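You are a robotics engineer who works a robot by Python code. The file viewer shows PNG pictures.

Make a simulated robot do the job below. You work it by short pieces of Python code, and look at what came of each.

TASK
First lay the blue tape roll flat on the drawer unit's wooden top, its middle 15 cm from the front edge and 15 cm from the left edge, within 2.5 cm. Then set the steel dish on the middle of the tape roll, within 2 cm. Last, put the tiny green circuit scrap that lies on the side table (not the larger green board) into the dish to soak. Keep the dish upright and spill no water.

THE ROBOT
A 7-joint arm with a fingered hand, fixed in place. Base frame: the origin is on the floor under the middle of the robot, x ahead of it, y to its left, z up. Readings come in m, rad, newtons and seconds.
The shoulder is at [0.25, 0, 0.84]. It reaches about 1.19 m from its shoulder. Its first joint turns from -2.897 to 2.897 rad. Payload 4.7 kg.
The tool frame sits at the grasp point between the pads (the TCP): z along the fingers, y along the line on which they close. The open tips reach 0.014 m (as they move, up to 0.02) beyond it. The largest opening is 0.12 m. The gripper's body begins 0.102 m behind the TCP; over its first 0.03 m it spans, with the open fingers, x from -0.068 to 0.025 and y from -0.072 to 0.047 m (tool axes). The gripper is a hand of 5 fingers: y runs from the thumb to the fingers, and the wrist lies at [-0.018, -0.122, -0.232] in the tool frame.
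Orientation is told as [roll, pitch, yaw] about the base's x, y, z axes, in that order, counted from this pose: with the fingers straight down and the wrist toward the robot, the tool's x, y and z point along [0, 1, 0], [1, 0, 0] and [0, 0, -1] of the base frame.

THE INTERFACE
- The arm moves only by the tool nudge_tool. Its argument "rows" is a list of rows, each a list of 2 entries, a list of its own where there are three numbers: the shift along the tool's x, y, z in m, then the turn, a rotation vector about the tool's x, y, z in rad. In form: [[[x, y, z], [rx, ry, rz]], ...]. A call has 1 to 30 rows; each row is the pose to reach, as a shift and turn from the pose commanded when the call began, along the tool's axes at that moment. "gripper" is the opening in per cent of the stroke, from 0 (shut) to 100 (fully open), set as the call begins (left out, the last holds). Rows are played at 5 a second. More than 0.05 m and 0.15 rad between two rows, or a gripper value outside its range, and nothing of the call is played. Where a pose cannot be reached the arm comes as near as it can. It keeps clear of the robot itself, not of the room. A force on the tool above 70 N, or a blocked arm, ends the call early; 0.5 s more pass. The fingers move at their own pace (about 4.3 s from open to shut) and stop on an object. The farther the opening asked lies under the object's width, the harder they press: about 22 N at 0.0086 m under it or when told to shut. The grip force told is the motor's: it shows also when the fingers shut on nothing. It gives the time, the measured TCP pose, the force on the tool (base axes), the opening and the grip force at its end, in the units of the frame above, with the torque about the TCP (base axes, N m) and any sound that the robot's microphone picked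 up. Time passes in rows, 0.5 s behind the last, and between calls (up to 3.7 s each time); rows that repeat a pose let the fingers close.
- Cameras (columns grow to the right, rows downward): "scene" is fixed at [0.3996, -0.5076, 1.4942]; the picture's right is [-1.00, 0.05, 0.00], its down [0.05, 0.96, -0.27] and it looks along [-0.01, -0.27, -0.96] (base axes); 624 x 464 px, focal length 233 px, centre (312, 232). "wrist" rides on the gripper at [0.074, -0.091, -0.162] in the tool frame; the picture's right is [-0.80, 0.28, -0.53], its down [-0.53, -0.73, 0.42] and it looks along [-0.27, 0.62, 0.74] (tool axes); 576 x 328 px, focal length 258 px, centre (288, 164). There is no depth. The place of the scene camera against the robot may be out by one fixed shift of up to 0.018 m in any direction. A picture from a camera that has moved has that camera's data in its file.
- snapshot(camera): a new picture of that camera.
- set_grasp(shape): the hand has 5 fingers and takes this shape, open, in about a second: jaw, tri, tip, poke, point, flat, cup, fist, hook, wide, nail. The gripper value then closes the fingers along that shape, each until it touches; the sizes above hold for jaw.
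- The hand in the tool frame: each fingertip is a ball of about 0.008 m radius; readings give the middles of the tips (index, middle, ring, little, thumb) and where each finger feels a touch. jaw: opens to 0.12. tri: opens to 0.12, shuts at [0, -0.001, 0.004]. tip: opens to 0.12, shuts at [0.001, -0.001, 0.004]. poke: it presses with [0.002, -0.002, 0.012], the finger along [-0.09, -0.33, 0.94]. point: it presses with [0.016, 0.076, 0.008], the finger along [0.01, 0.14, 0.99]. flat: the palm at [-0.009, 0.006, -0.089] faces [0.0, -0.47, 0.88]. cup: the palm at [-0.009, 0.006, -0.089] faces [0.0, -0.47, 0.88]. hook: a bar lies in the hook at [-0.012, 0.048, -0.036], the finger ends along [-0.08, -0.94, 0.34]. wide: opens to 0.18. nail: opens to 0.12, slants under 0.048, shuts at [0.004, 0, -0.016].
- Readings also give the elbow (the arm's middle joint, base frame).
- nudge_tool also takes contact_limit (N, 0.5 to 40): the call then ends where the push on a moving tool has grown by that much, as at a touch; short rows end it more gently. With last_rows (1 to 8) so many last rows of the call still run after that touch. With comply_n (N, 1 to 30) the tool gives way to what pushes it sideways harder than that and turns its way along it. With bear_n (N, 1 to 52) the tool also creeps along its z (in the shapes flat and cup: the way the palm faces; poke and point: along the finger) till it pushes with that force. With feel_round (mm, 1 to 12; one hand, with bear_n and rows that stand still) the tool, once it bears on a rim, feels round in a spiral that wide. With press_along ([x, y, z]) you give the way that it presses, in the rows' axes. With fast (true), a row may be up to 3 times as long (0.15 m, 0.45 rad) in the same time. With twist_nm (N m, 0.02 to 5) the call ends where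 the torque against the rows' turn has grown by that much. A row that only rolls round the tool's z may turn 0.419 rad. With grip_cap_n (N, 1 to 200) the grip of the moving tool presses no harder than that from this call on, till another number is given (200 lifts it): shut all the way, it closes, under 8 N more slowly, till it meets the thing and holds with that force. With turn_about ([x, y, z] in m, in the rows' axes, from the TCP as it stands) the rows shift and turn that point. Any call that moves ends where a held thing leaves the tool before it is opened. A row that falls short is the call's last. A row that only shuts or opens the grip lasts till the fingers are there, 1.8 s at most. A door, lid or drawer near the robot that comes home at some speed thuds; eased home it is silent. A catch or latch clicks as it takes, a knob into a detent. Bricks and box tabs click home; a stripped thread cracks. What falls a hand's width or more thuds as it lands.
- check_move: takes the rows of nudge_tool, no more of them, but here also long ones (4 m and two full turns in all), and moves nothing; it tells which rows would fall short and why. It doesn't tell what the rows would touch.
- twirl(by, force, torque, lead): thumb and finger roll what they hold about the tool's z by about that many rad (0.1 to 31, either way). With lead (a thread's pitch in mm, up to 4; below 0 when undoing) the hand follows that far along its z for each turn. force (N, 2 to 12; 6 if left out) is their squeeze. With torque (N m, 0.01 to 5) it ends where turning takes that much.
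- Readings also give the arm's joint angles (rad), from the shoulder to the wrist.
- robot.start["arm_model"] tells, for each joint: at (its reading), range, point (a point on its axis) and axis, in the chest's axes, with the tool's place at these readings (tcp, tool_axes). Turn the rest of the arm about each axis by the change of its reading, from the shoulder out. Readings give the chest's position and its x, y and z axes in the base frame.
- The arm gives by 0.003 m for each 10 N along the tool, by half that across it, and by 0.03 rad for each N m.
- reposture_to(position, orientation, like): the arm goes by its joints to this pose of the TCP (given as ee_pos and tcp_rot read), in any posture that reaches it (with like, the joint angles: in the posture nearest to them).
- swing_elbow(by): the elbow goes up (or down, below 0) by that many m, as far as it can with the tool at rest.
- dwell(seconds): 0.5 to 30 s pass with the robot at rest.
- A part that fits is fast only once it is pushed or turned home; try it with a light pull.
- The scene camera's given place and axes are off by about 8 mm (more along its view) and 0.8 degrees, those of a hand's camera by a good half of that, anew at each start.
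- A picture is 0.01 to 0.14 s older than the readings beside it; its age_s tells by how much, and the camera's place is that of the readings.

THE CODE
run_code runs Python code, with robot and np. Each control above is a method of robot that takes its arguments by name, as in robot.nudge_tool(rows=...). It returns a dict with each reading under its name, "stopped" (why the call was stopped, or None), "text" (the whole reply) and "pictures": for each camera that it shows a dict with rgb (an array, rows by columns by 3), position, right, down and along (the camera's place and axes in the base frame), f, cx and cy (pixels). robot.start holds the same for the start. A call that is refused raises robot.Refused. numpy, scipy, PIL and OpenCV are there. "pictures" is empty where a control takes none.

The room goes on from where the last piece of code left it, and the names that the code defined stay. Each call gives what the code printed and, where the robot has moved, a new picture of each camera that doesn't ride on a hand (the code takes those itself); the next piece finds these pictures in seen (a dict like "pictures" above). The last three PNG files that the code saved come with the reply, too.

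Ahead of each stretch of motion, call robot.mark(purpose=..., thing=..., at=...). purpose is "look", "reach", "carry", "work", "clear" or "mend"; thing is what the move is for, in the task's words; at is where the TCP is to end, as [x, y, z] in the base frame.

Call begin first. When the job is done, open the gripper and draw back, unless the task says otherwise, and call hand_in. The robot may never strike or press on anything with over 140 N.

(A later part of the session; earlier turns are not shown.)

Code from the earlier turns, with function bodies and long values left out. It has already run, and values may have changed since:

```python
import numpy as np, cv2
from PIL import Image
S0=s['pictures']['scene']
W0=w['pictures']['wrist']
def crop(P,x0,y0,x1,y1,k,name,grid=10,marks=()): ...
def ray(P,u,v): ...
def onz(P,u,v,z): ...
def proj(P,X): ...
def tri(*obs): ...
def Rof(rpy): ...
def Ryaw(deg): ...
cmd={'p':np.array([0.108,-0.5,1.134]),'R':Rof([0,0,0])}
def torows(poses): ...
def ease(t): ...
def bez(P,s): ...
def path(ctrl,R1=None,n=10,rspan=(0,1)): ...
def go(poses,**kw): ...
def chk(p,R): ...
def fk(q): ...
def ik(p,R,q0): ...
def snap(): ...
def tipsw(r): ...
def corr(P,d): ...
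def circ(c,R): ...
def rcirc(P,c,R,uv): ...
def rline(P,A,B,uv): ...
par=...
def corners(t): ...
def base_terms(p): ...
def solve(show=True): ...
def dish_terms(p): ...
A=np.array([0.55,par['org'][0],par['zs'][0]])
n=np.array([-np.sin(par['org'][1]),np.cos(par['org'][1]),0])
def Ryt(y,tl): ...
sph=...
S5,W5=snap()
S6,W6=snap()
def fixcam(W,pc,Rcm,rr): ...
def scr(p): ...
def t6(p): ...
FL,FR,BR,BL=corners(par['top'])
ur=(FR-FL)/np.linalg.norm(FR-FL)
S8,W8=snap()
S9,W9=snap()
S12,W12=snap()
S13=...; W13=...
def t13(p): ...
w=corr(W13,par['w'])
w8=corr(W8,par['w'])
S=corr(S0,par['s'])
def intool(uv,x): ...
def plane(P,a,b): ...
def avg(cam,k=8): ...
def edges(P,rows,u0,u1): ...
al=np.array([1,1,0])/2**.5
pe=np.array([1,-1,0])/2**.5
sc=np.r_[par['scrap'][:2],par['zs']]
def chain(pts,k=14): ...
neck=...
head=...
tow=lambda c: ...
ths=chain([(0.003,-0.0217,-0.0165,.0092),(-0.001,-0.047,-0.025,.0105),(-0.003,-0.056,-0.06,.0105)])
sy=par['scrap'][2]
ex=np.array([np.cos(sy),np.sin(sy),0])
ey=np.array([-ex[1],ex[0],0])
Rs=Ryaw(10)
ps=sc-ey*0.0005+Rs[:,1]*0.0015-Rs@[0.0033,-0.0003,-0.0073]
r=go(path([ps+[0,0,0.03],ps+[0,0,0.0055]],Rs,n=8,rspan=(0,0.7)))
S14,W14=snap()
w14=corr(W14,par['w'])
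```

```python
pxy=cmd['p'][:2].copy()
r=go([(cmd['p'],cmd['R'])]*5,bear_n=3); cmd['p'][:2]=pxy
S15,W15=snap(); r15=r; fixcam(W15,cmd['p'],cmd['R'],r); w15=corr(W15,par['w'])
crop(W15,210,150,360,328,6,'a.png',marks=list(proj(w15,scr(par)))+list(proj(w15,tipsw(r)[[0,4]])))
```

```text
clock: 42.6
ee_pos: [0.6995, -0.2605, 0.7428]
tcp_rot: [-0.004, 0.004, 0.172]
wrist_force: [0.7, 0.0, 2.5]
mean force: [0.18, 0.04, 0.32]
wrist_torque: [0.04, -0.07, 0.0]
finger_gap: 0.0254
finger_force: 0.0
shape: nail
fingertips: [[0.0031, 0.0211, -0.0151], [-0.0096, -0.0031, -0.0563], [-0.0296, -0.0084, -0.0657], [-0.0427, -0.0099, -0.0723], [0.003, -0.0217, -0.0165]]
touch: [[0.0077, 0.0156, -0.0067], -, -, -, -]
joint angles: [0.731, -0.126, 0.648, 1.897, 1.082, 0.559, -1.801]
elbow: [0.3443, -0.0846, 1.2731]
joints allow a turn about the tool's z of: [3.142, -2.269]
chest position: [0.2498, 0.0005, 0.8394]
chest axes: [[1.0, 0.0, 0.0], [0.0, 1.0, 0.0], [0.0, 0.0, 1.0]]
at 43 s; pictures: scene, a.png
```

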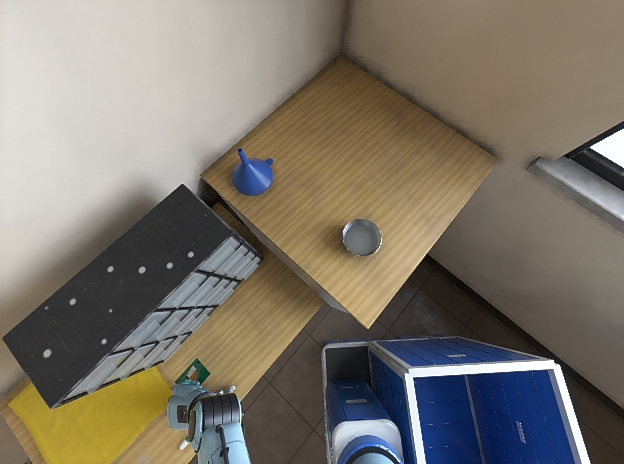

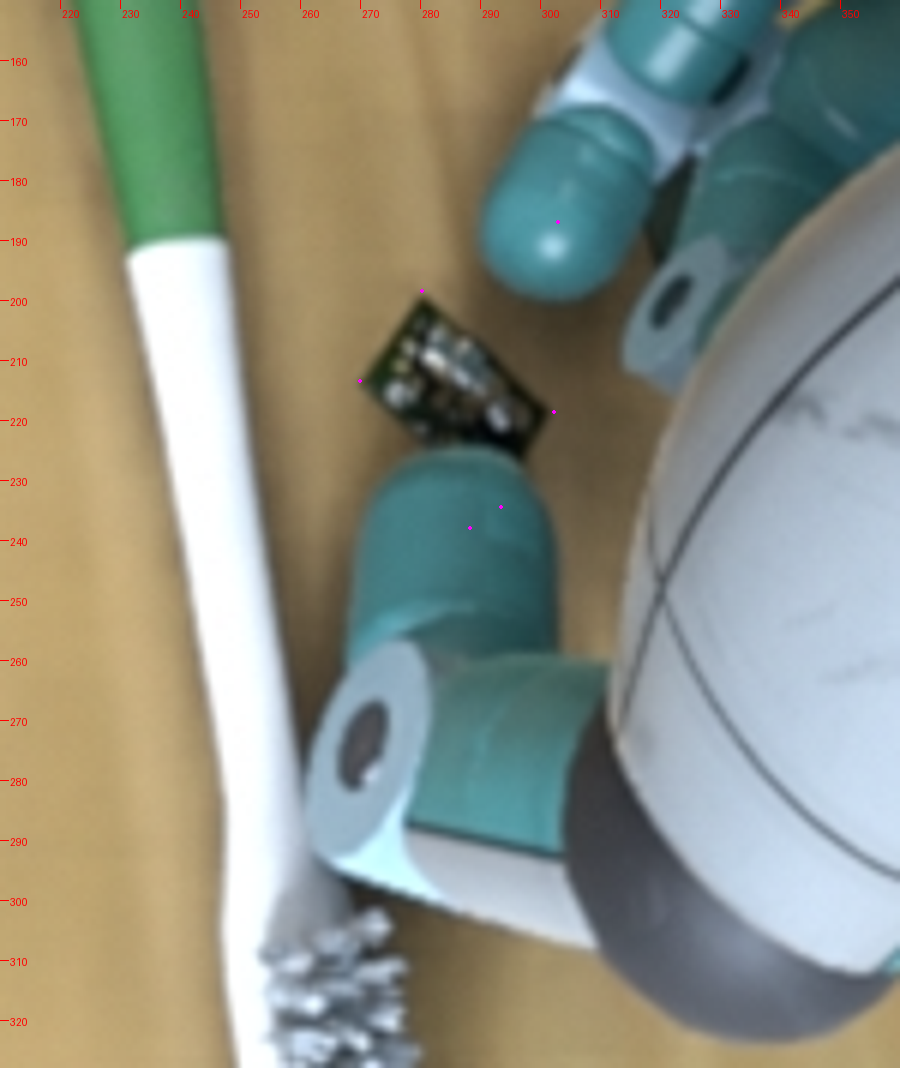

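```python
r=go([(cmd['p'],cmd['R'])]*5,bear_n=3,gripper=0,grip_cap_n=5); cmd['p'][:2]=pxy
S16,W16=snap(); r16=r; fixcam(W16,cmd['p'],cmd['R'],r); w16=corr(W16,par['w'])
crop(W16,210,150,360,328,6,'a.png',marks=list(proj(w16,scr(par)))+list(proj(w16,tipsw(r)[[0,4]])))
```

```text
clock: 44.9
ee_pos: [0.6992, -0.2607, 0.7426]
tcp_rot: [-0.004, 0.005, 0.169]
wrist_force: [0.5, 0.5, 3.2]
mean force: [0.11, -0.37, 3.25]
wrist_torque: [0.01, -0.03, -0.05]
finger_gap: 0.01
finger_force: 5.0
shape: nail
fingertips: [[0.005, 0.0118, -0.0143], [-0.0101, -0.0019, -0.0671], [-0.0305, -0.0073, -0.0761], [-0.0447, -0.0067, -0.082], [0.0026, -0.0165, -0.0178]]
touch: [[0.0026, 0.0064, -0.0091], -, -, -, [-0.0014, -0.0084, -0.008]]
joint angles: [0.731, -0.126, 0.648, 1.897, 1.08, 0.559, -1.801]
elbow: [0.3443, -0.0846, 1.2731]
joints allow a turn about the tool's z of: [3.142, -2.269]
chest position: [0.2498, 0.0005, 0.8394]
chest axes: [[1.0, 0.0, 0.0], [0.0, 1.0, 0.0], [0.0, 0.0, 1.0]]
at 45 s; pictures: scene, a.png
```

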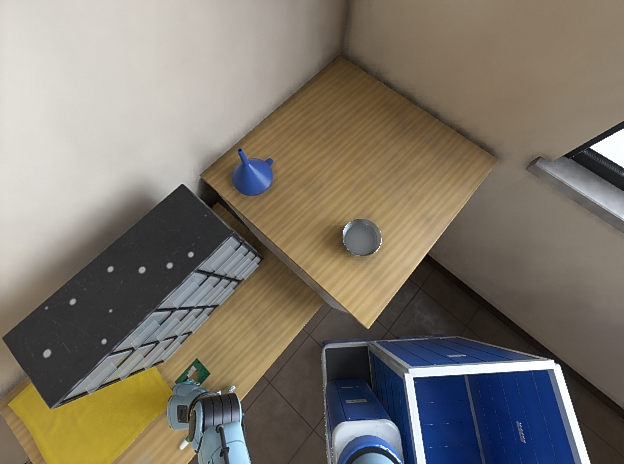

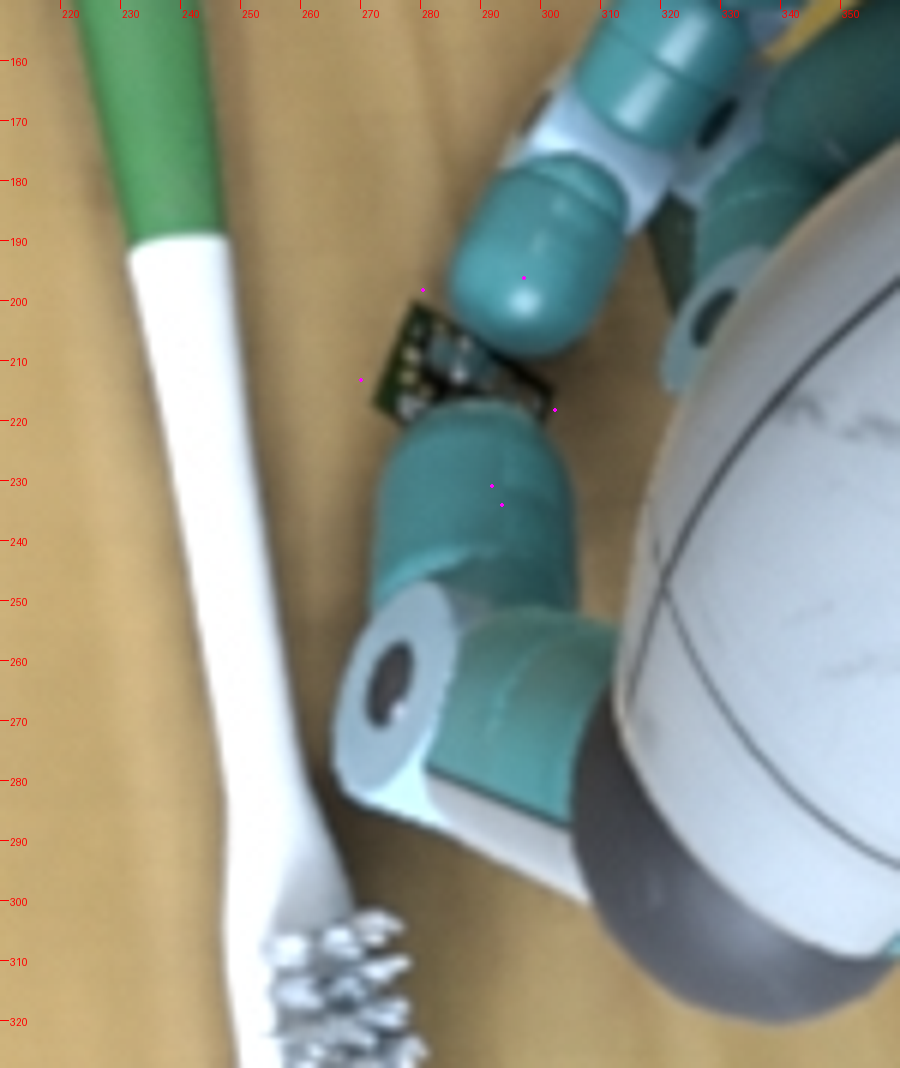

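```python
dish2=np.r_[onz(S,362.3,237.4,0.9453)[:2],0.9453]; print(dish2)
pr=dish2+[0,0,-0.005]-Rs@[0.001,-0.007,-0.007]; print(pr)
robot.mark(purpose='carry',thing='tiny green circuit scrap',at=pr.tolist())
p0=cmd['p'].copy()
r=go([(p0+[0,0,z],cmd['R']) for z in (0.005,0.013,0.021,0.029,0.036)])
S17,W17=snap(); r17=r; w17=corr(W17,par['w'])
crop(W17,210,150,360,328,6,'a.png',marks=list(proj(w17,scr(par))))
print(cmd['p'])
```

```text
[ 0.26358929 -0.63897299  0.9453    ]
[ 0.27065659 -0.63874227  0.9333    ]
clock: 46.4
ee_pos: [0.6987, -0.2592, 0.7773]
tcp_rot: [-0.004, 0.005, 0.169]
wrist_force: [0.1, -0.7, 0.5]
wrist_torque: [-0.02, -0.04, -0.02]
finger_gap: 0.0089
finger_force: 5.0
shape: nail
fingertips: [[0.005, 0.0118, -0.0143], [-0.0101, -0.0019, -0.0671], [-0.0298, -0.0061, -0.0756], [-0.0447, -0.0067, -0.082], [0.003, -0.0157, -0.0157]]
touch: [[-0.0012, 0.0051, -0.0084], -, -, -, [-0.0017, -0.009, -0.0074]]
joint angles: [0.73, -0.143, 0.581, 1.911, 0.991, 0.592, -1.693]
elbow: [0.3316, -0.0733, 1.2853]
joints allow a turn about the tool's z of: [0.524, -2.269]
chest position: [0.2499, 0.0005, 0.8394]
chest axes: [[1.0, 0.0, -0.0001], [0.0, 1.0, 0.0], [0.0001, 0.0, 1.0]]
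[ 0.69750486 -0.2594316   0.7786    ]
at 46 s; pictures: scene, a.png
```

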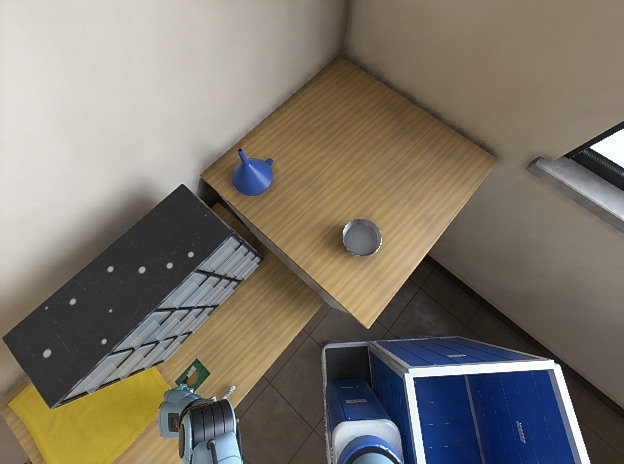

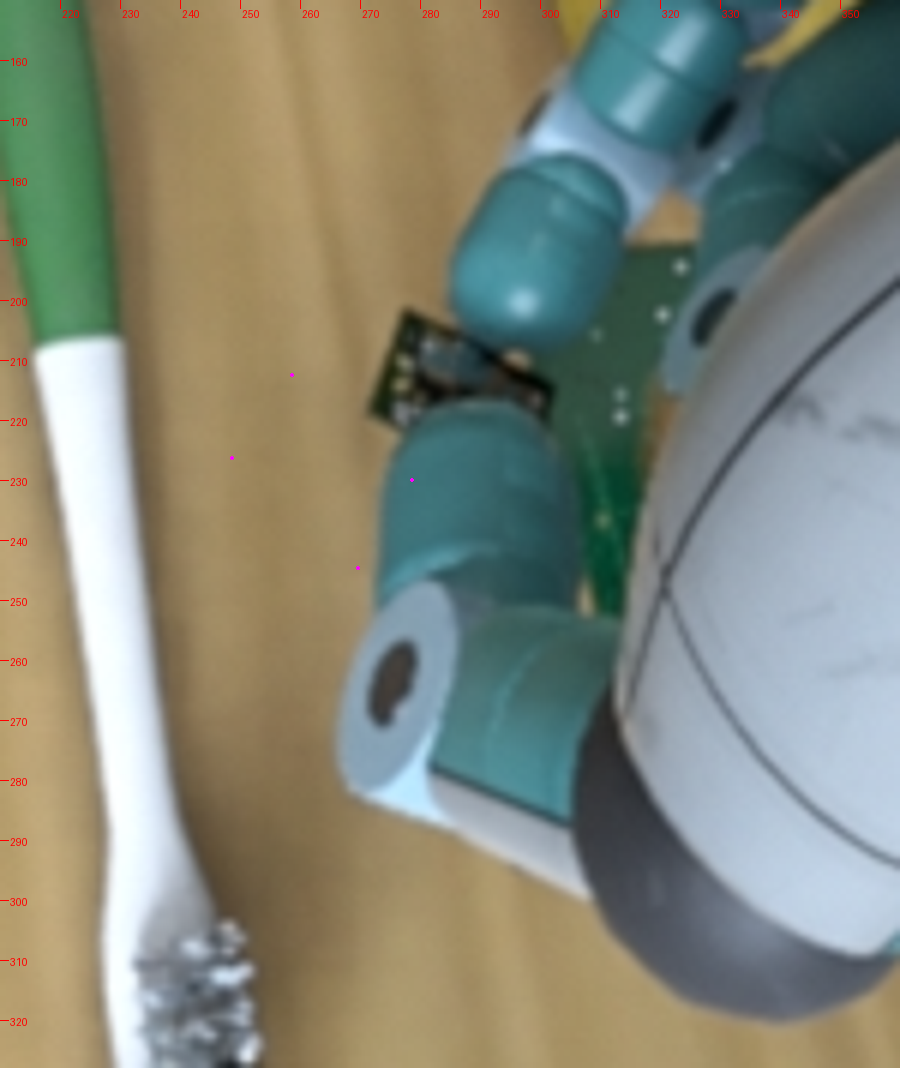

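```python
hand=np.r_[chain([(0.003,-0.020,-0.0165,.0092),(-0.001,-0.0455,-0.025,.0105),(-0.003,-0.056,-0.06,.0105)]),chain([(-0.009,-0.0445,-0.025,.0105),(0.007,-0.0465,-0.025,.0105)]),
  chain([(0.004,0.0195,-0.015,.008),(0.004,0.036,-0.025,.009),(0.006,0.047,-0.052,.01)])]
rim=circ(dish2,0.047)
def rimcl(p,R): return (np.linalg.norm((p+hand[:,:3]@R.T)[:,None]-rim[None],axis=2)-hand[:,3:4]).min()
for dy in (-0.005,-0.007,-0.009): print(dy,[round(rimcl(dish2+[0,0,-h]-Rs@[0.001,dy,-0.007],Rs),4) for h in (0.002,0.004,0.006)])
pr=dish2+[0,0,-0.004]-Rs@[0.001,-0.007,-0.007]
P=path([cmd['p']+[-0.02,-0.01,0.22],[0.47,-0.44,1.02],pr+[0,0,0.10],pr],Rs,n=28)
ok=True
for p,R in P:
    thumb=p+R@[0,-0.06,-0.007]; cl=((p+sph[:,:3]@R.T-A)@n-sph[:,3]).min(); ed=-(thumb-FL)@ur; rc=rimcl(p,R)
    if cl<0.04 or (ed<0.06 and thumb[2]<FL[2]+0.04) or rc<0.003: ok=False
    print(p.round(3),cl.round(3),ed.round(3),round(rc,4))
c=robot.check_move(rows=torows(P))['text']; print(c,ok)
if ok and c.startswith('every'):
    r=go(P)
    S18,W18=snap(); r18=r; fixcam(W18,cmd['p'],cmd['R'],r)
    crop(W18,200,130,400,328,5,'a.png',grid=20,marks=list(proj(corr(W18,par['w']),rim[::10])))
```

```text
-0.005 [np.float64(0.0063), np.float64(0.0044), np.float64(0.0025)]
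-0.007 [np.float64(0.0069), np.float64(0.0052), np.float64(0.0034)]
-0.009 [np.float64(0.006), np.float64(0.0042), np.float64(0.0025)]
[ 0.697 -0.26   0.781] 0.06 0.377 0.4812
[ 0.697 -0.26   0.787] 0.06 0.377 0.4791
[ 0.695 -0.261  0.798] 0.06 0.375 0.4753
[ 0.692 -0.263  0.813] 0.061 0.372 0.4697
[ 0.688 -0.266  0.831] 0.062 0.366 0.4617
[ 0.68  -0.272  0.852] 0.063 0.357 0.4507
[ 0.67  -0.28   0.875] 0.065 0.343 0.4361
[ 0.655 -0.292  0.898] 0.067 0.325 0.4175
[ 0.637 -0.307  0.919] 0.069 0.301 0.395
[ 0.615 -0.325  0.939] 0.072 0.273 0.369
[ 0.59  -0.346  0.956] 0.074 0.24 0.3401
[ 0.563 -0.369  0.97 ] 0.077 0.205 0.3076
[ 0.535 -0.393  0.981] 0.079 0.168 0.2732
[ 0.506 -0.419  0.99 ] 0.082 0.13 0.2383
[ 0.477 -0.445  0.997] 0.084 0.091 0.2036
[ 0.449 -0.471  1.002] 0.086 0.052 0.17
[ 0.421 -0.497  1.004] 0.087 0.014 0.1386
[ 0.394 -0.521  1.005] 0.089 -0.022 0.1106
[ 0.369 -0.545  1.003] 0.09 -0.057 0.0876
[ 0.345 -0.567  1.   ] 0.091 -0.089 0.0716
[ 0.324 -0.587  0.994] 0.091 -0.118 0.0588
[ 0.306 -0.604  0.987] 0.092 -0.143 0.0491
[ 0.291 -0.619  0.977] 0.092 -0.164 0.0393
[ 0.28  -0.629  0.966] 0.092 -0.179 0.0282
[ 0.274 -0.636  0.953] 0.092 -0.188 0.0201
[ 0.271 -0.638  0.943] 0.092 -0.192 0.0126
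[ 0.271 -0.639  0.937] 0.092 -0.192 0.0071
[ 0.271 -0.639  0.934] 0.092 -0.192 0.0052
every row is in reach
fingertips at the last pose, as now bent (base frame): [[0.283, -0.632, 0.949], [0.271, -0.649, 1.001], [0.272, -0.669, 1.01], [0.273, -0.683, 1.016], [0.256, -0.639, 0.95]] True
clock: 52.3
ee_pos: [0.2723, -0.6397, 0.9353]
tcp_rot: [0.002, 0.0, 0.179]
wrist_force: [0.8, -0.1, -0.5]
wrist_torque: [0.04, 0.03, 0.0]
finger_gap: 0.0095
finger_force: 5.2
shape: nail
fingertips: [[0.0041, 0.012, -0.015], [-0.0101, -0.0019, -0.0671], [-0.0298, -0.0061, -0.0756], [-0.0447, -0.0067, -0.082], [0.003, -0.0157, -0.0157]]
touch: [[-0.0011, 0.0059, -0.008], -, -, -, [-0.0005, -0.0091, -0.0064]]
joint angles: [1.71, 0.346, 0.267, 1.236, 0.609, 1.534, -1.988]
elbow: [0.215, -0.2559, 1.2417]
joints allow a turn about the tool's z of: [1.745, -1.047]
chest position: [0.2499, 0.0003, 0.8394]
chest axes: [[1.0, 0.0, -0.0001], [0.0, 1.0, 0.0002], [0.0001, -0.0002, 1.0]]
at 52 s; pictures: scene, a.png
```

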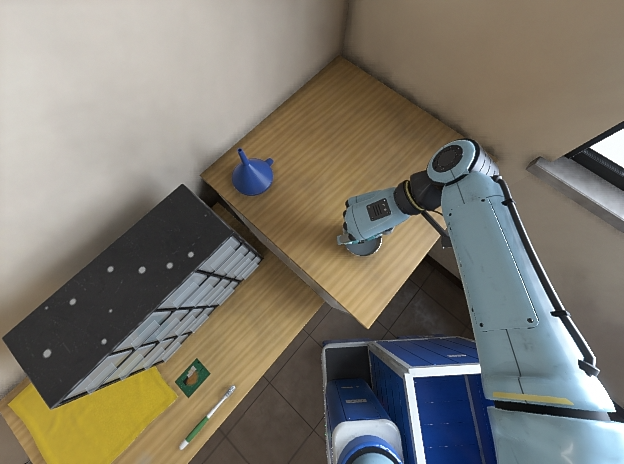

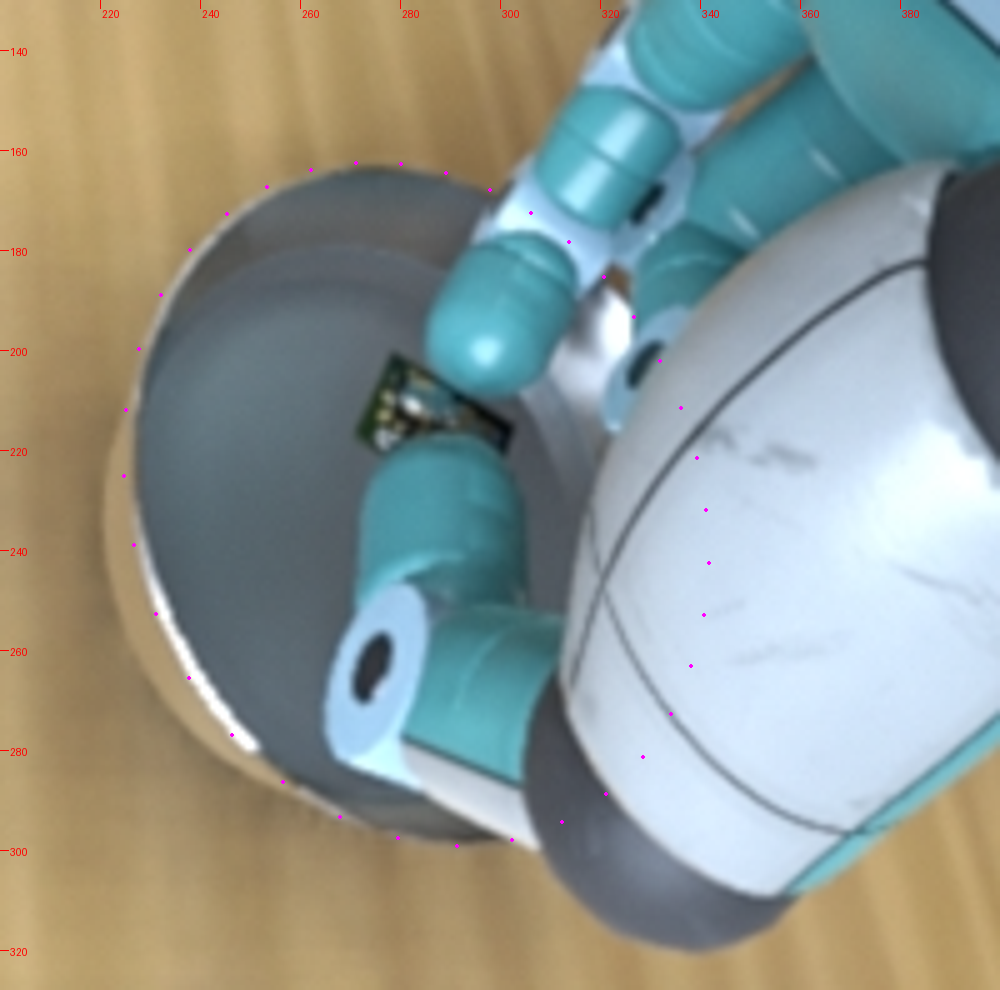

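```python
fin=np.array([0.17,-0.56,1.07])
robot.mark(purpose='clear',thing='tiny green circuit scrap',at=fin.tolist())
r=go([(cmd['p'],cmd['R'])],gripper=18)
S19,W19=snap(); r19=r; fixcam(W19,cmd['p'],cmd['R'],r)
crop(W19,200,130,400,328,5,'a.png',grid=20,marks=list(proj(corr(W19,par['w']),rim[::10])))
```

```text
clock: 53.8
ee_pos: [0.2723, -0.6398, 0.9351]
tcp_rot: [0.0, 0.0, 0.178]
wrist_force: [-0.2, 0.3, 0.2]
mean force: [-0.07, 0.11, -0.09]
wrist_torque: [0.0, 0.01, 0.0]
finger_gap: 0.0213
finger_force: 0.0
shape: nail
fingertips: [[0.0027, 0.0187, -0.0153], [-0.01, -0.0035, -0.0561], [-0.03, -0.0065, -0.0679], [-0.0438, -0.0092, -0.0732], [0.0035, -0.0194, -0.0158]]
joint angles: [1.71, 0.346, 0.267, 1.236, 0.609, 1.532, -1.988]
elbow: [0.215, -0.2559, 1.2417]
joints allow a turn about the tool's z of: [1.745, -1.047]
chest position: [0.2499, 0.0004, 0.8394]
chest axes: [[1.0, 0.0, -0.0001], [0.0, 1.0, 0.0002], [0.0001, -0.0002, 1.0]]
at 54 s; pictures: scene, a.png
```

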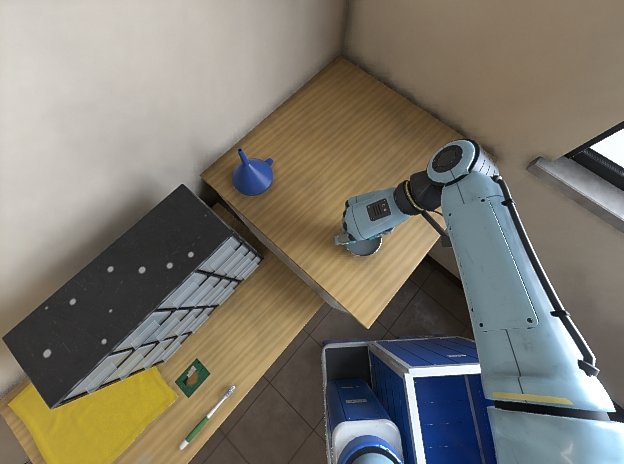

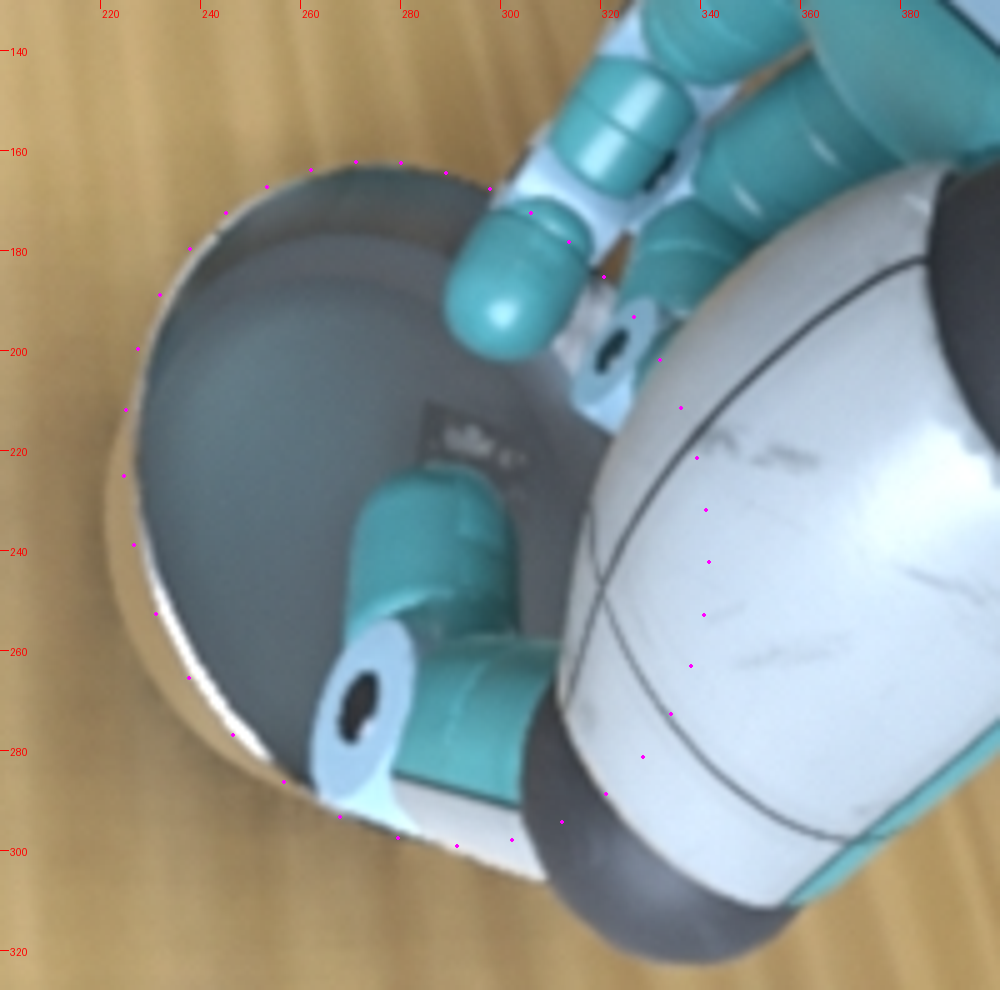

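```python
P=path([cmd['p']+[0,0,0.07],cmd['p']+[-0.01,0.01,0.11],fin],n=8)
c=robot.check_move(rows=torows(P))['text']; print(c)
if c.startswith('every'): r=go(P,gripper=100)
S20,W20=snap(); S20['rgb']=avg('scene'); W20['rgb']=avg('wrist',4); fixcam(W20,cmd['p'],cmd['R'],r)
crop(S20,330,205,395,270,14,'a.png',marks=list(proj(S,circ(np.r_[par['tape2'],0.9453],0.0475)[::15])))
crop(W20,0,0,576,328,2,'b.png',grid=50)
a=Image.fromarray(S0['rgb']).crop((0,130,330,464)).resize((825,835),Image.LANCZOS); b=Image.fromarray(S20['rgb']).crop((0,130,330,464)).resize((825,835),Image.LANCZOS)
Image.fromarray(np.hstack([np.array(a),np.array(b)])).save('c.png')
FL,FR,BR,BL=corners(par['top']); ub=(BL-FL)/np.linalg.norm(BL-FL); ur=(FR-FL)/np.linalg.norm(FR-FL)
print('tape from front, left',(par['tape2']-FL[:2])@ub[:2],(par['tape2']-FL[:2])@ur[:2],'dish off tape',np.linalg.norm(dish2[:2]-par['tape2']))
```

```text
every row is in reach
fingertips at the last pose, as now bent (base frame): [[0.19, -0.554, 1.085], [0.169, -0.571, 1.126], [0.17, -0.591, 1.138], [0.17, -0.605, 1.144], [0.151, -0.561, 1.086]]
clock: 56.0
ee_pos: [0.1715, -0.5604, 1.0704]
tcp_rot: [-0.002, 0.0, 0.178]
wrist_force: [0.8, 0.1, 0.2]
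wrist_torque: [-0.01, 0.03, 0.02]
finger_gap: 0.1135
finger_force: 0.1
shape: nail
fingertips: [[-0.0004, 0.0665, 0.0036], [-0.01, -0.0035, -0.0561], [-0.0304, -0.0076, -0.0663], [-0.0428, -0.0102, -0.0725], [0.0, -0.0693, 0.0028]]
joint angles: [1.887, 0.241, 0.178, 1.201, 0.579, 1.817, -2.005]
elbow: [0.1901, -0.1858, 1.2798]
joints allow a turn about the tool's z of: [4.189, -0.349]
chest position: [0.2499, 0.0004, 0.8394]
chest axes: [[1.0, 0.0, -0.0001], [0.0, 1.0, 0.0001], [0.0001, -0.0001, 1.0]]
tape from front, left 0.14938536745476347 0.14983237236864091 dish off tape 0.001253326858470056
at 57 s; pictures: scene, a.png, b.png, c.png
```

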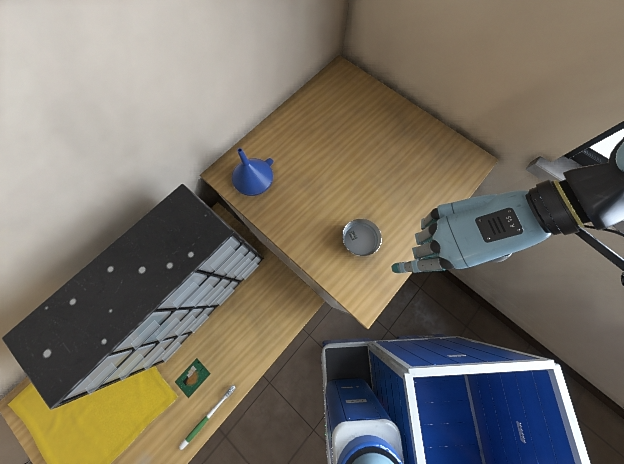

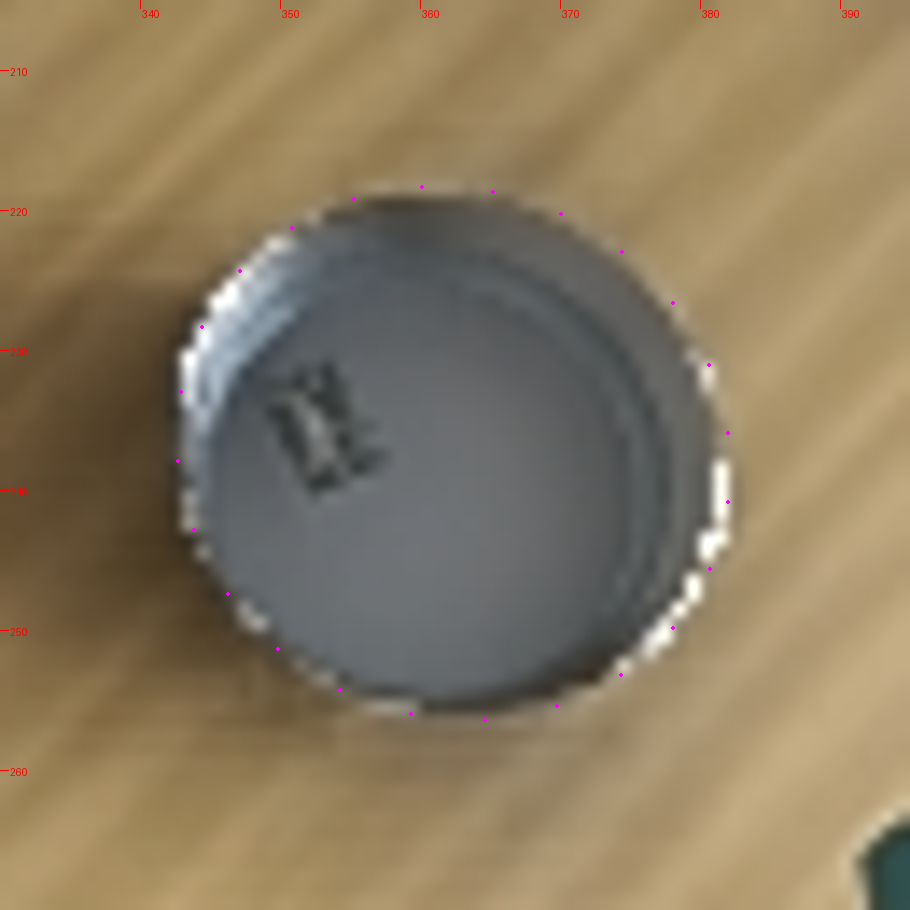

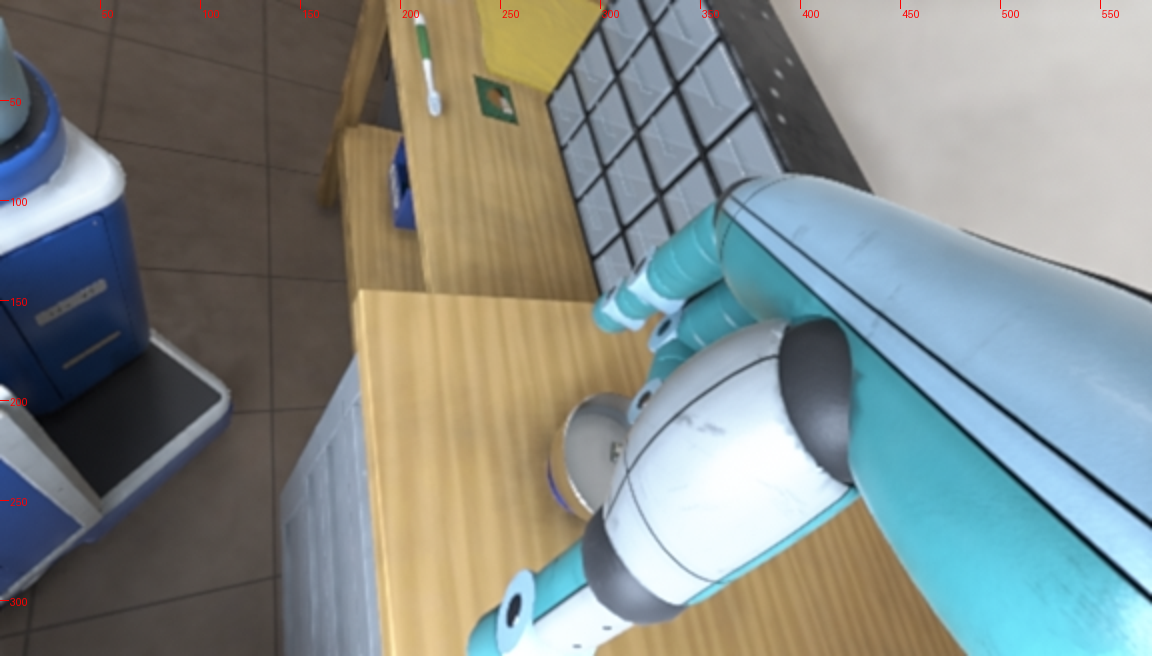

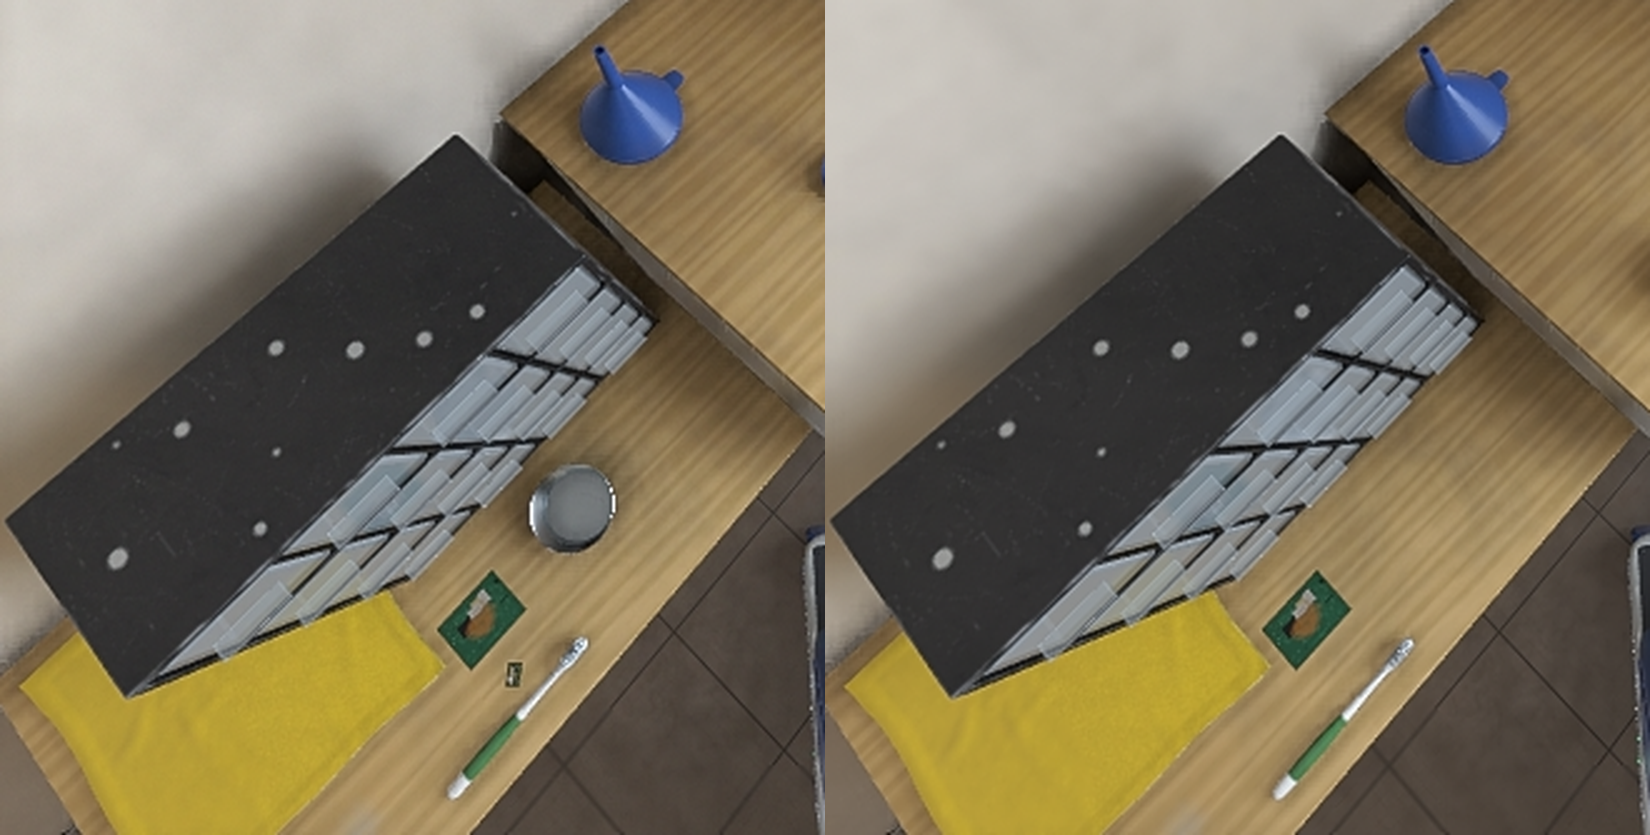

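```python
ims=[np.array(Image.fromarray(P['rgb']).crop((212,378,242,412)).resize((360,408),Image.BICUBIC)) for P in (S0,S5,S12,S13,S16,S17,S18,S20)]
Image.fromarray(np.vstack([np.hstack(ims[:4]),np.hstack(ims[4:])])).save('a.png')
hd=np.array([0.628,-0.275,0.757]); ims=[]
for P in (W0,W6,W8,W9,W13,W15,W17,W20):
    Q=corr(P,par['w']); u,v=proj(Q,hd); h=0.035*258/((hd-Q['position'])@Q['along'])
    ims.append(np.array(Image.fromarray(P['rgb']).crop((int(u-h),int(v-h),int(u+h),int(v+h))).resize((360,360),Image.BICUBIC)))
Image.fromarray(np.vstack([np.hstack(ims[:4]),np.hstack(ims[4:])])).save('b.png')
ims=[np.array(Image.fromarray(P['rgb']).crop((172,378,242,456)).resize((700,780),Image.BICUBIC)) for P in (S0,S20)]
Image.fromarray(np.hstack(ims)).save('c.png')
```

```text
at 57 s; pictures: a.png, b.png, c.png
```

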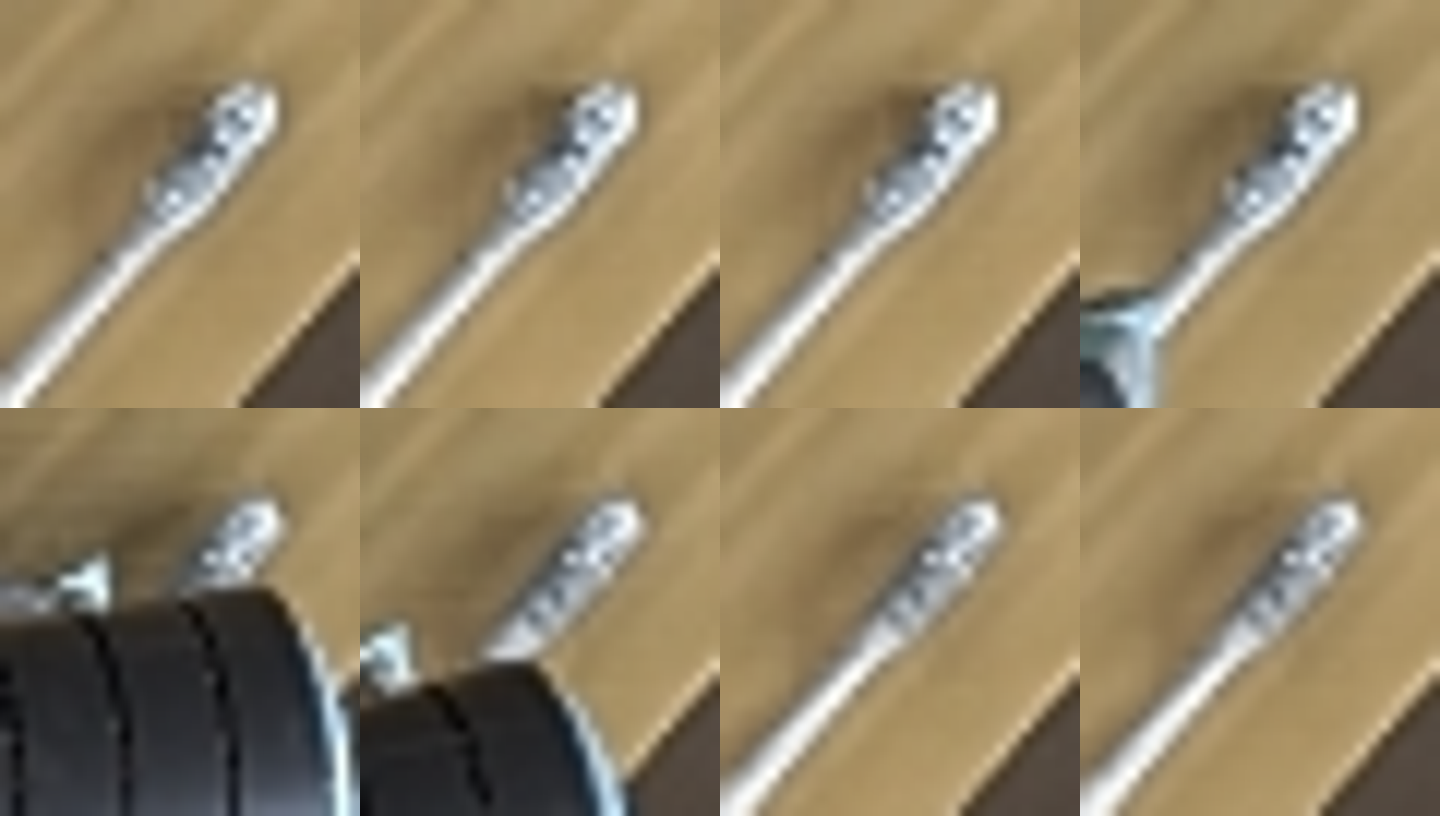

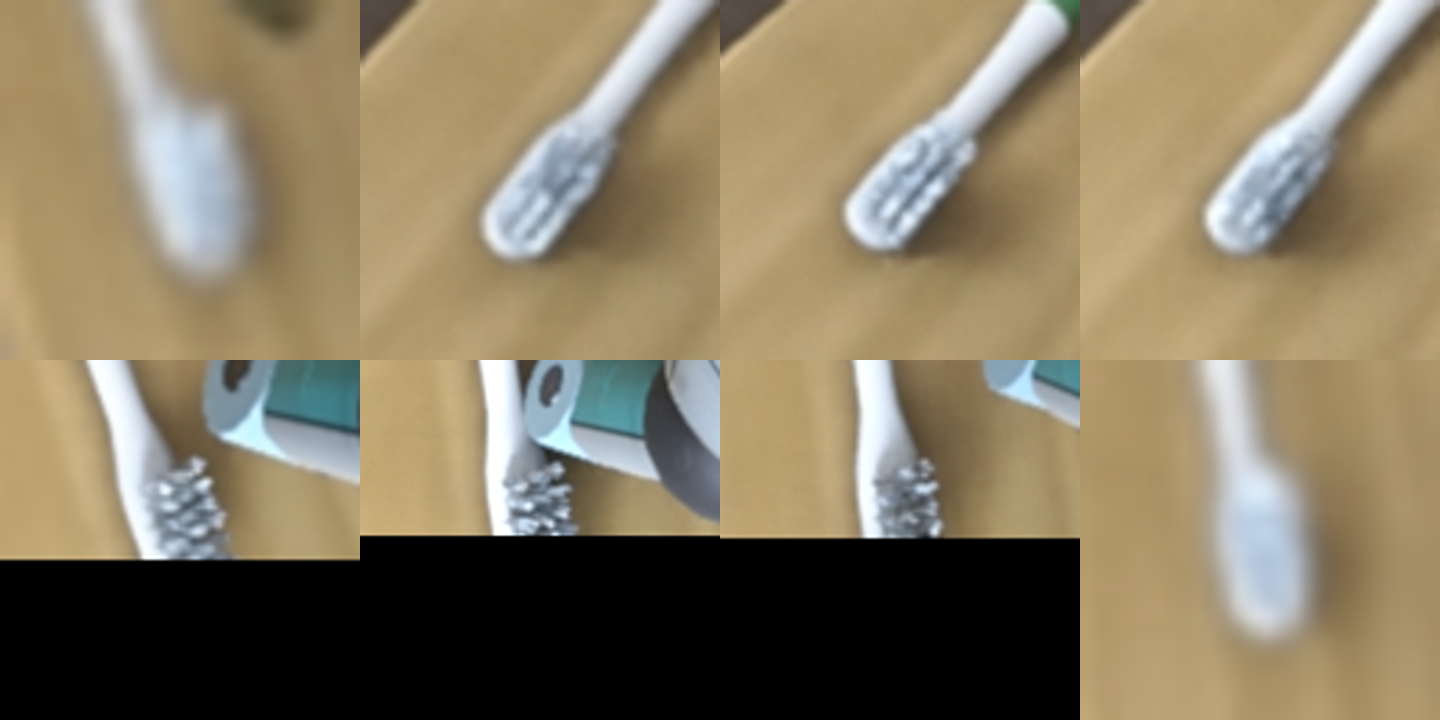

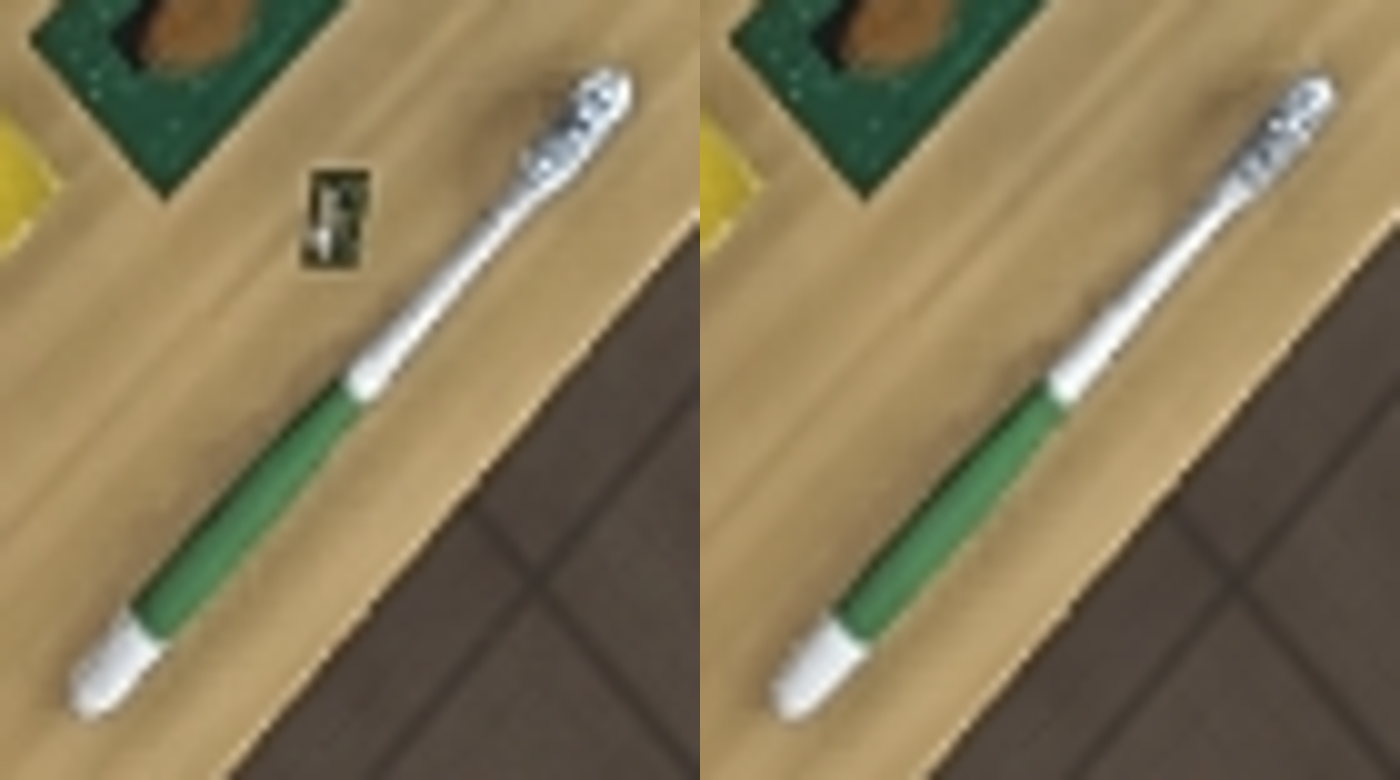

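```python
from scipy.ndimage import map_coordinates
def prof(P,Q,a0,a1,z):
    aa=np.linspace(a0,a1,40); pp=np.linspace(-0.048,-0.020,141)
    X=sc+aa[:,None,None]*al+pp[None,:,None]*pe+[0,0,z]; uv=proj(Q,X.reshape(-1,3))
    im=P['rgb'].astype(float); gch=(im[...,1]-im[...,0])/(im[...,1]+im[...,0])
    s=map_coordinates(gch,[uv[:,1]-.5,uv[:,0]-.5],order=1).reshape(40,-1).mean(0); s-=np.median(np.r_[s[:8],s[-8:]])
    m=s>0.4*s.max(); return pp[m].mean(),pp[m].max()-pp[m].min()
for nm,P,Q in (('S0',S0,S),('S13',S13,S),('S20',S20,S),('W13',W13,w),('W14',W14,w14),('W15',W15,w15),('W17',W17,w17)): print(nm,np.round(prof(P,Q,0.035,0.075,0.0065),4))
for nm,Q,uv in (('W13',w,(259.5,301)),('W14',w14,(274,303)),('W15',w15,(272.5,303.5)),('W17',w17,(248,305))):
    X=onz(Q,*uv,sc[2]+0.0155)-sc; print(nm,round(X@al,4),round(X@pe,4))
```

```text
S0 [-0.0337  0.0142]
code37:6: RuntimeWarning: invalid value encountered in divide
  im=P['rgb'].astype(float); gch=(im[...,1]-im[...,0])/(im[...,1]+im[...,0])
S13 [-0.0475  0.001 ]
S20 [-0.0349  0.0142]
W13 [-0.0338  0.0148]
W14 [-0.034   0.0148]
W15 [-0.0351  0.0154]
W17 [-0.0333  0.015 ]
W13 -0.0484 -0.0288
W14 -0.0493 -0.0288
W15 -0.0487 -0.0322
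W17 -0.0483 -0.0305
at 57 s; pictures: none, as the robot has not moved
```

Request:
hand_in()

```text
Handed in.
```

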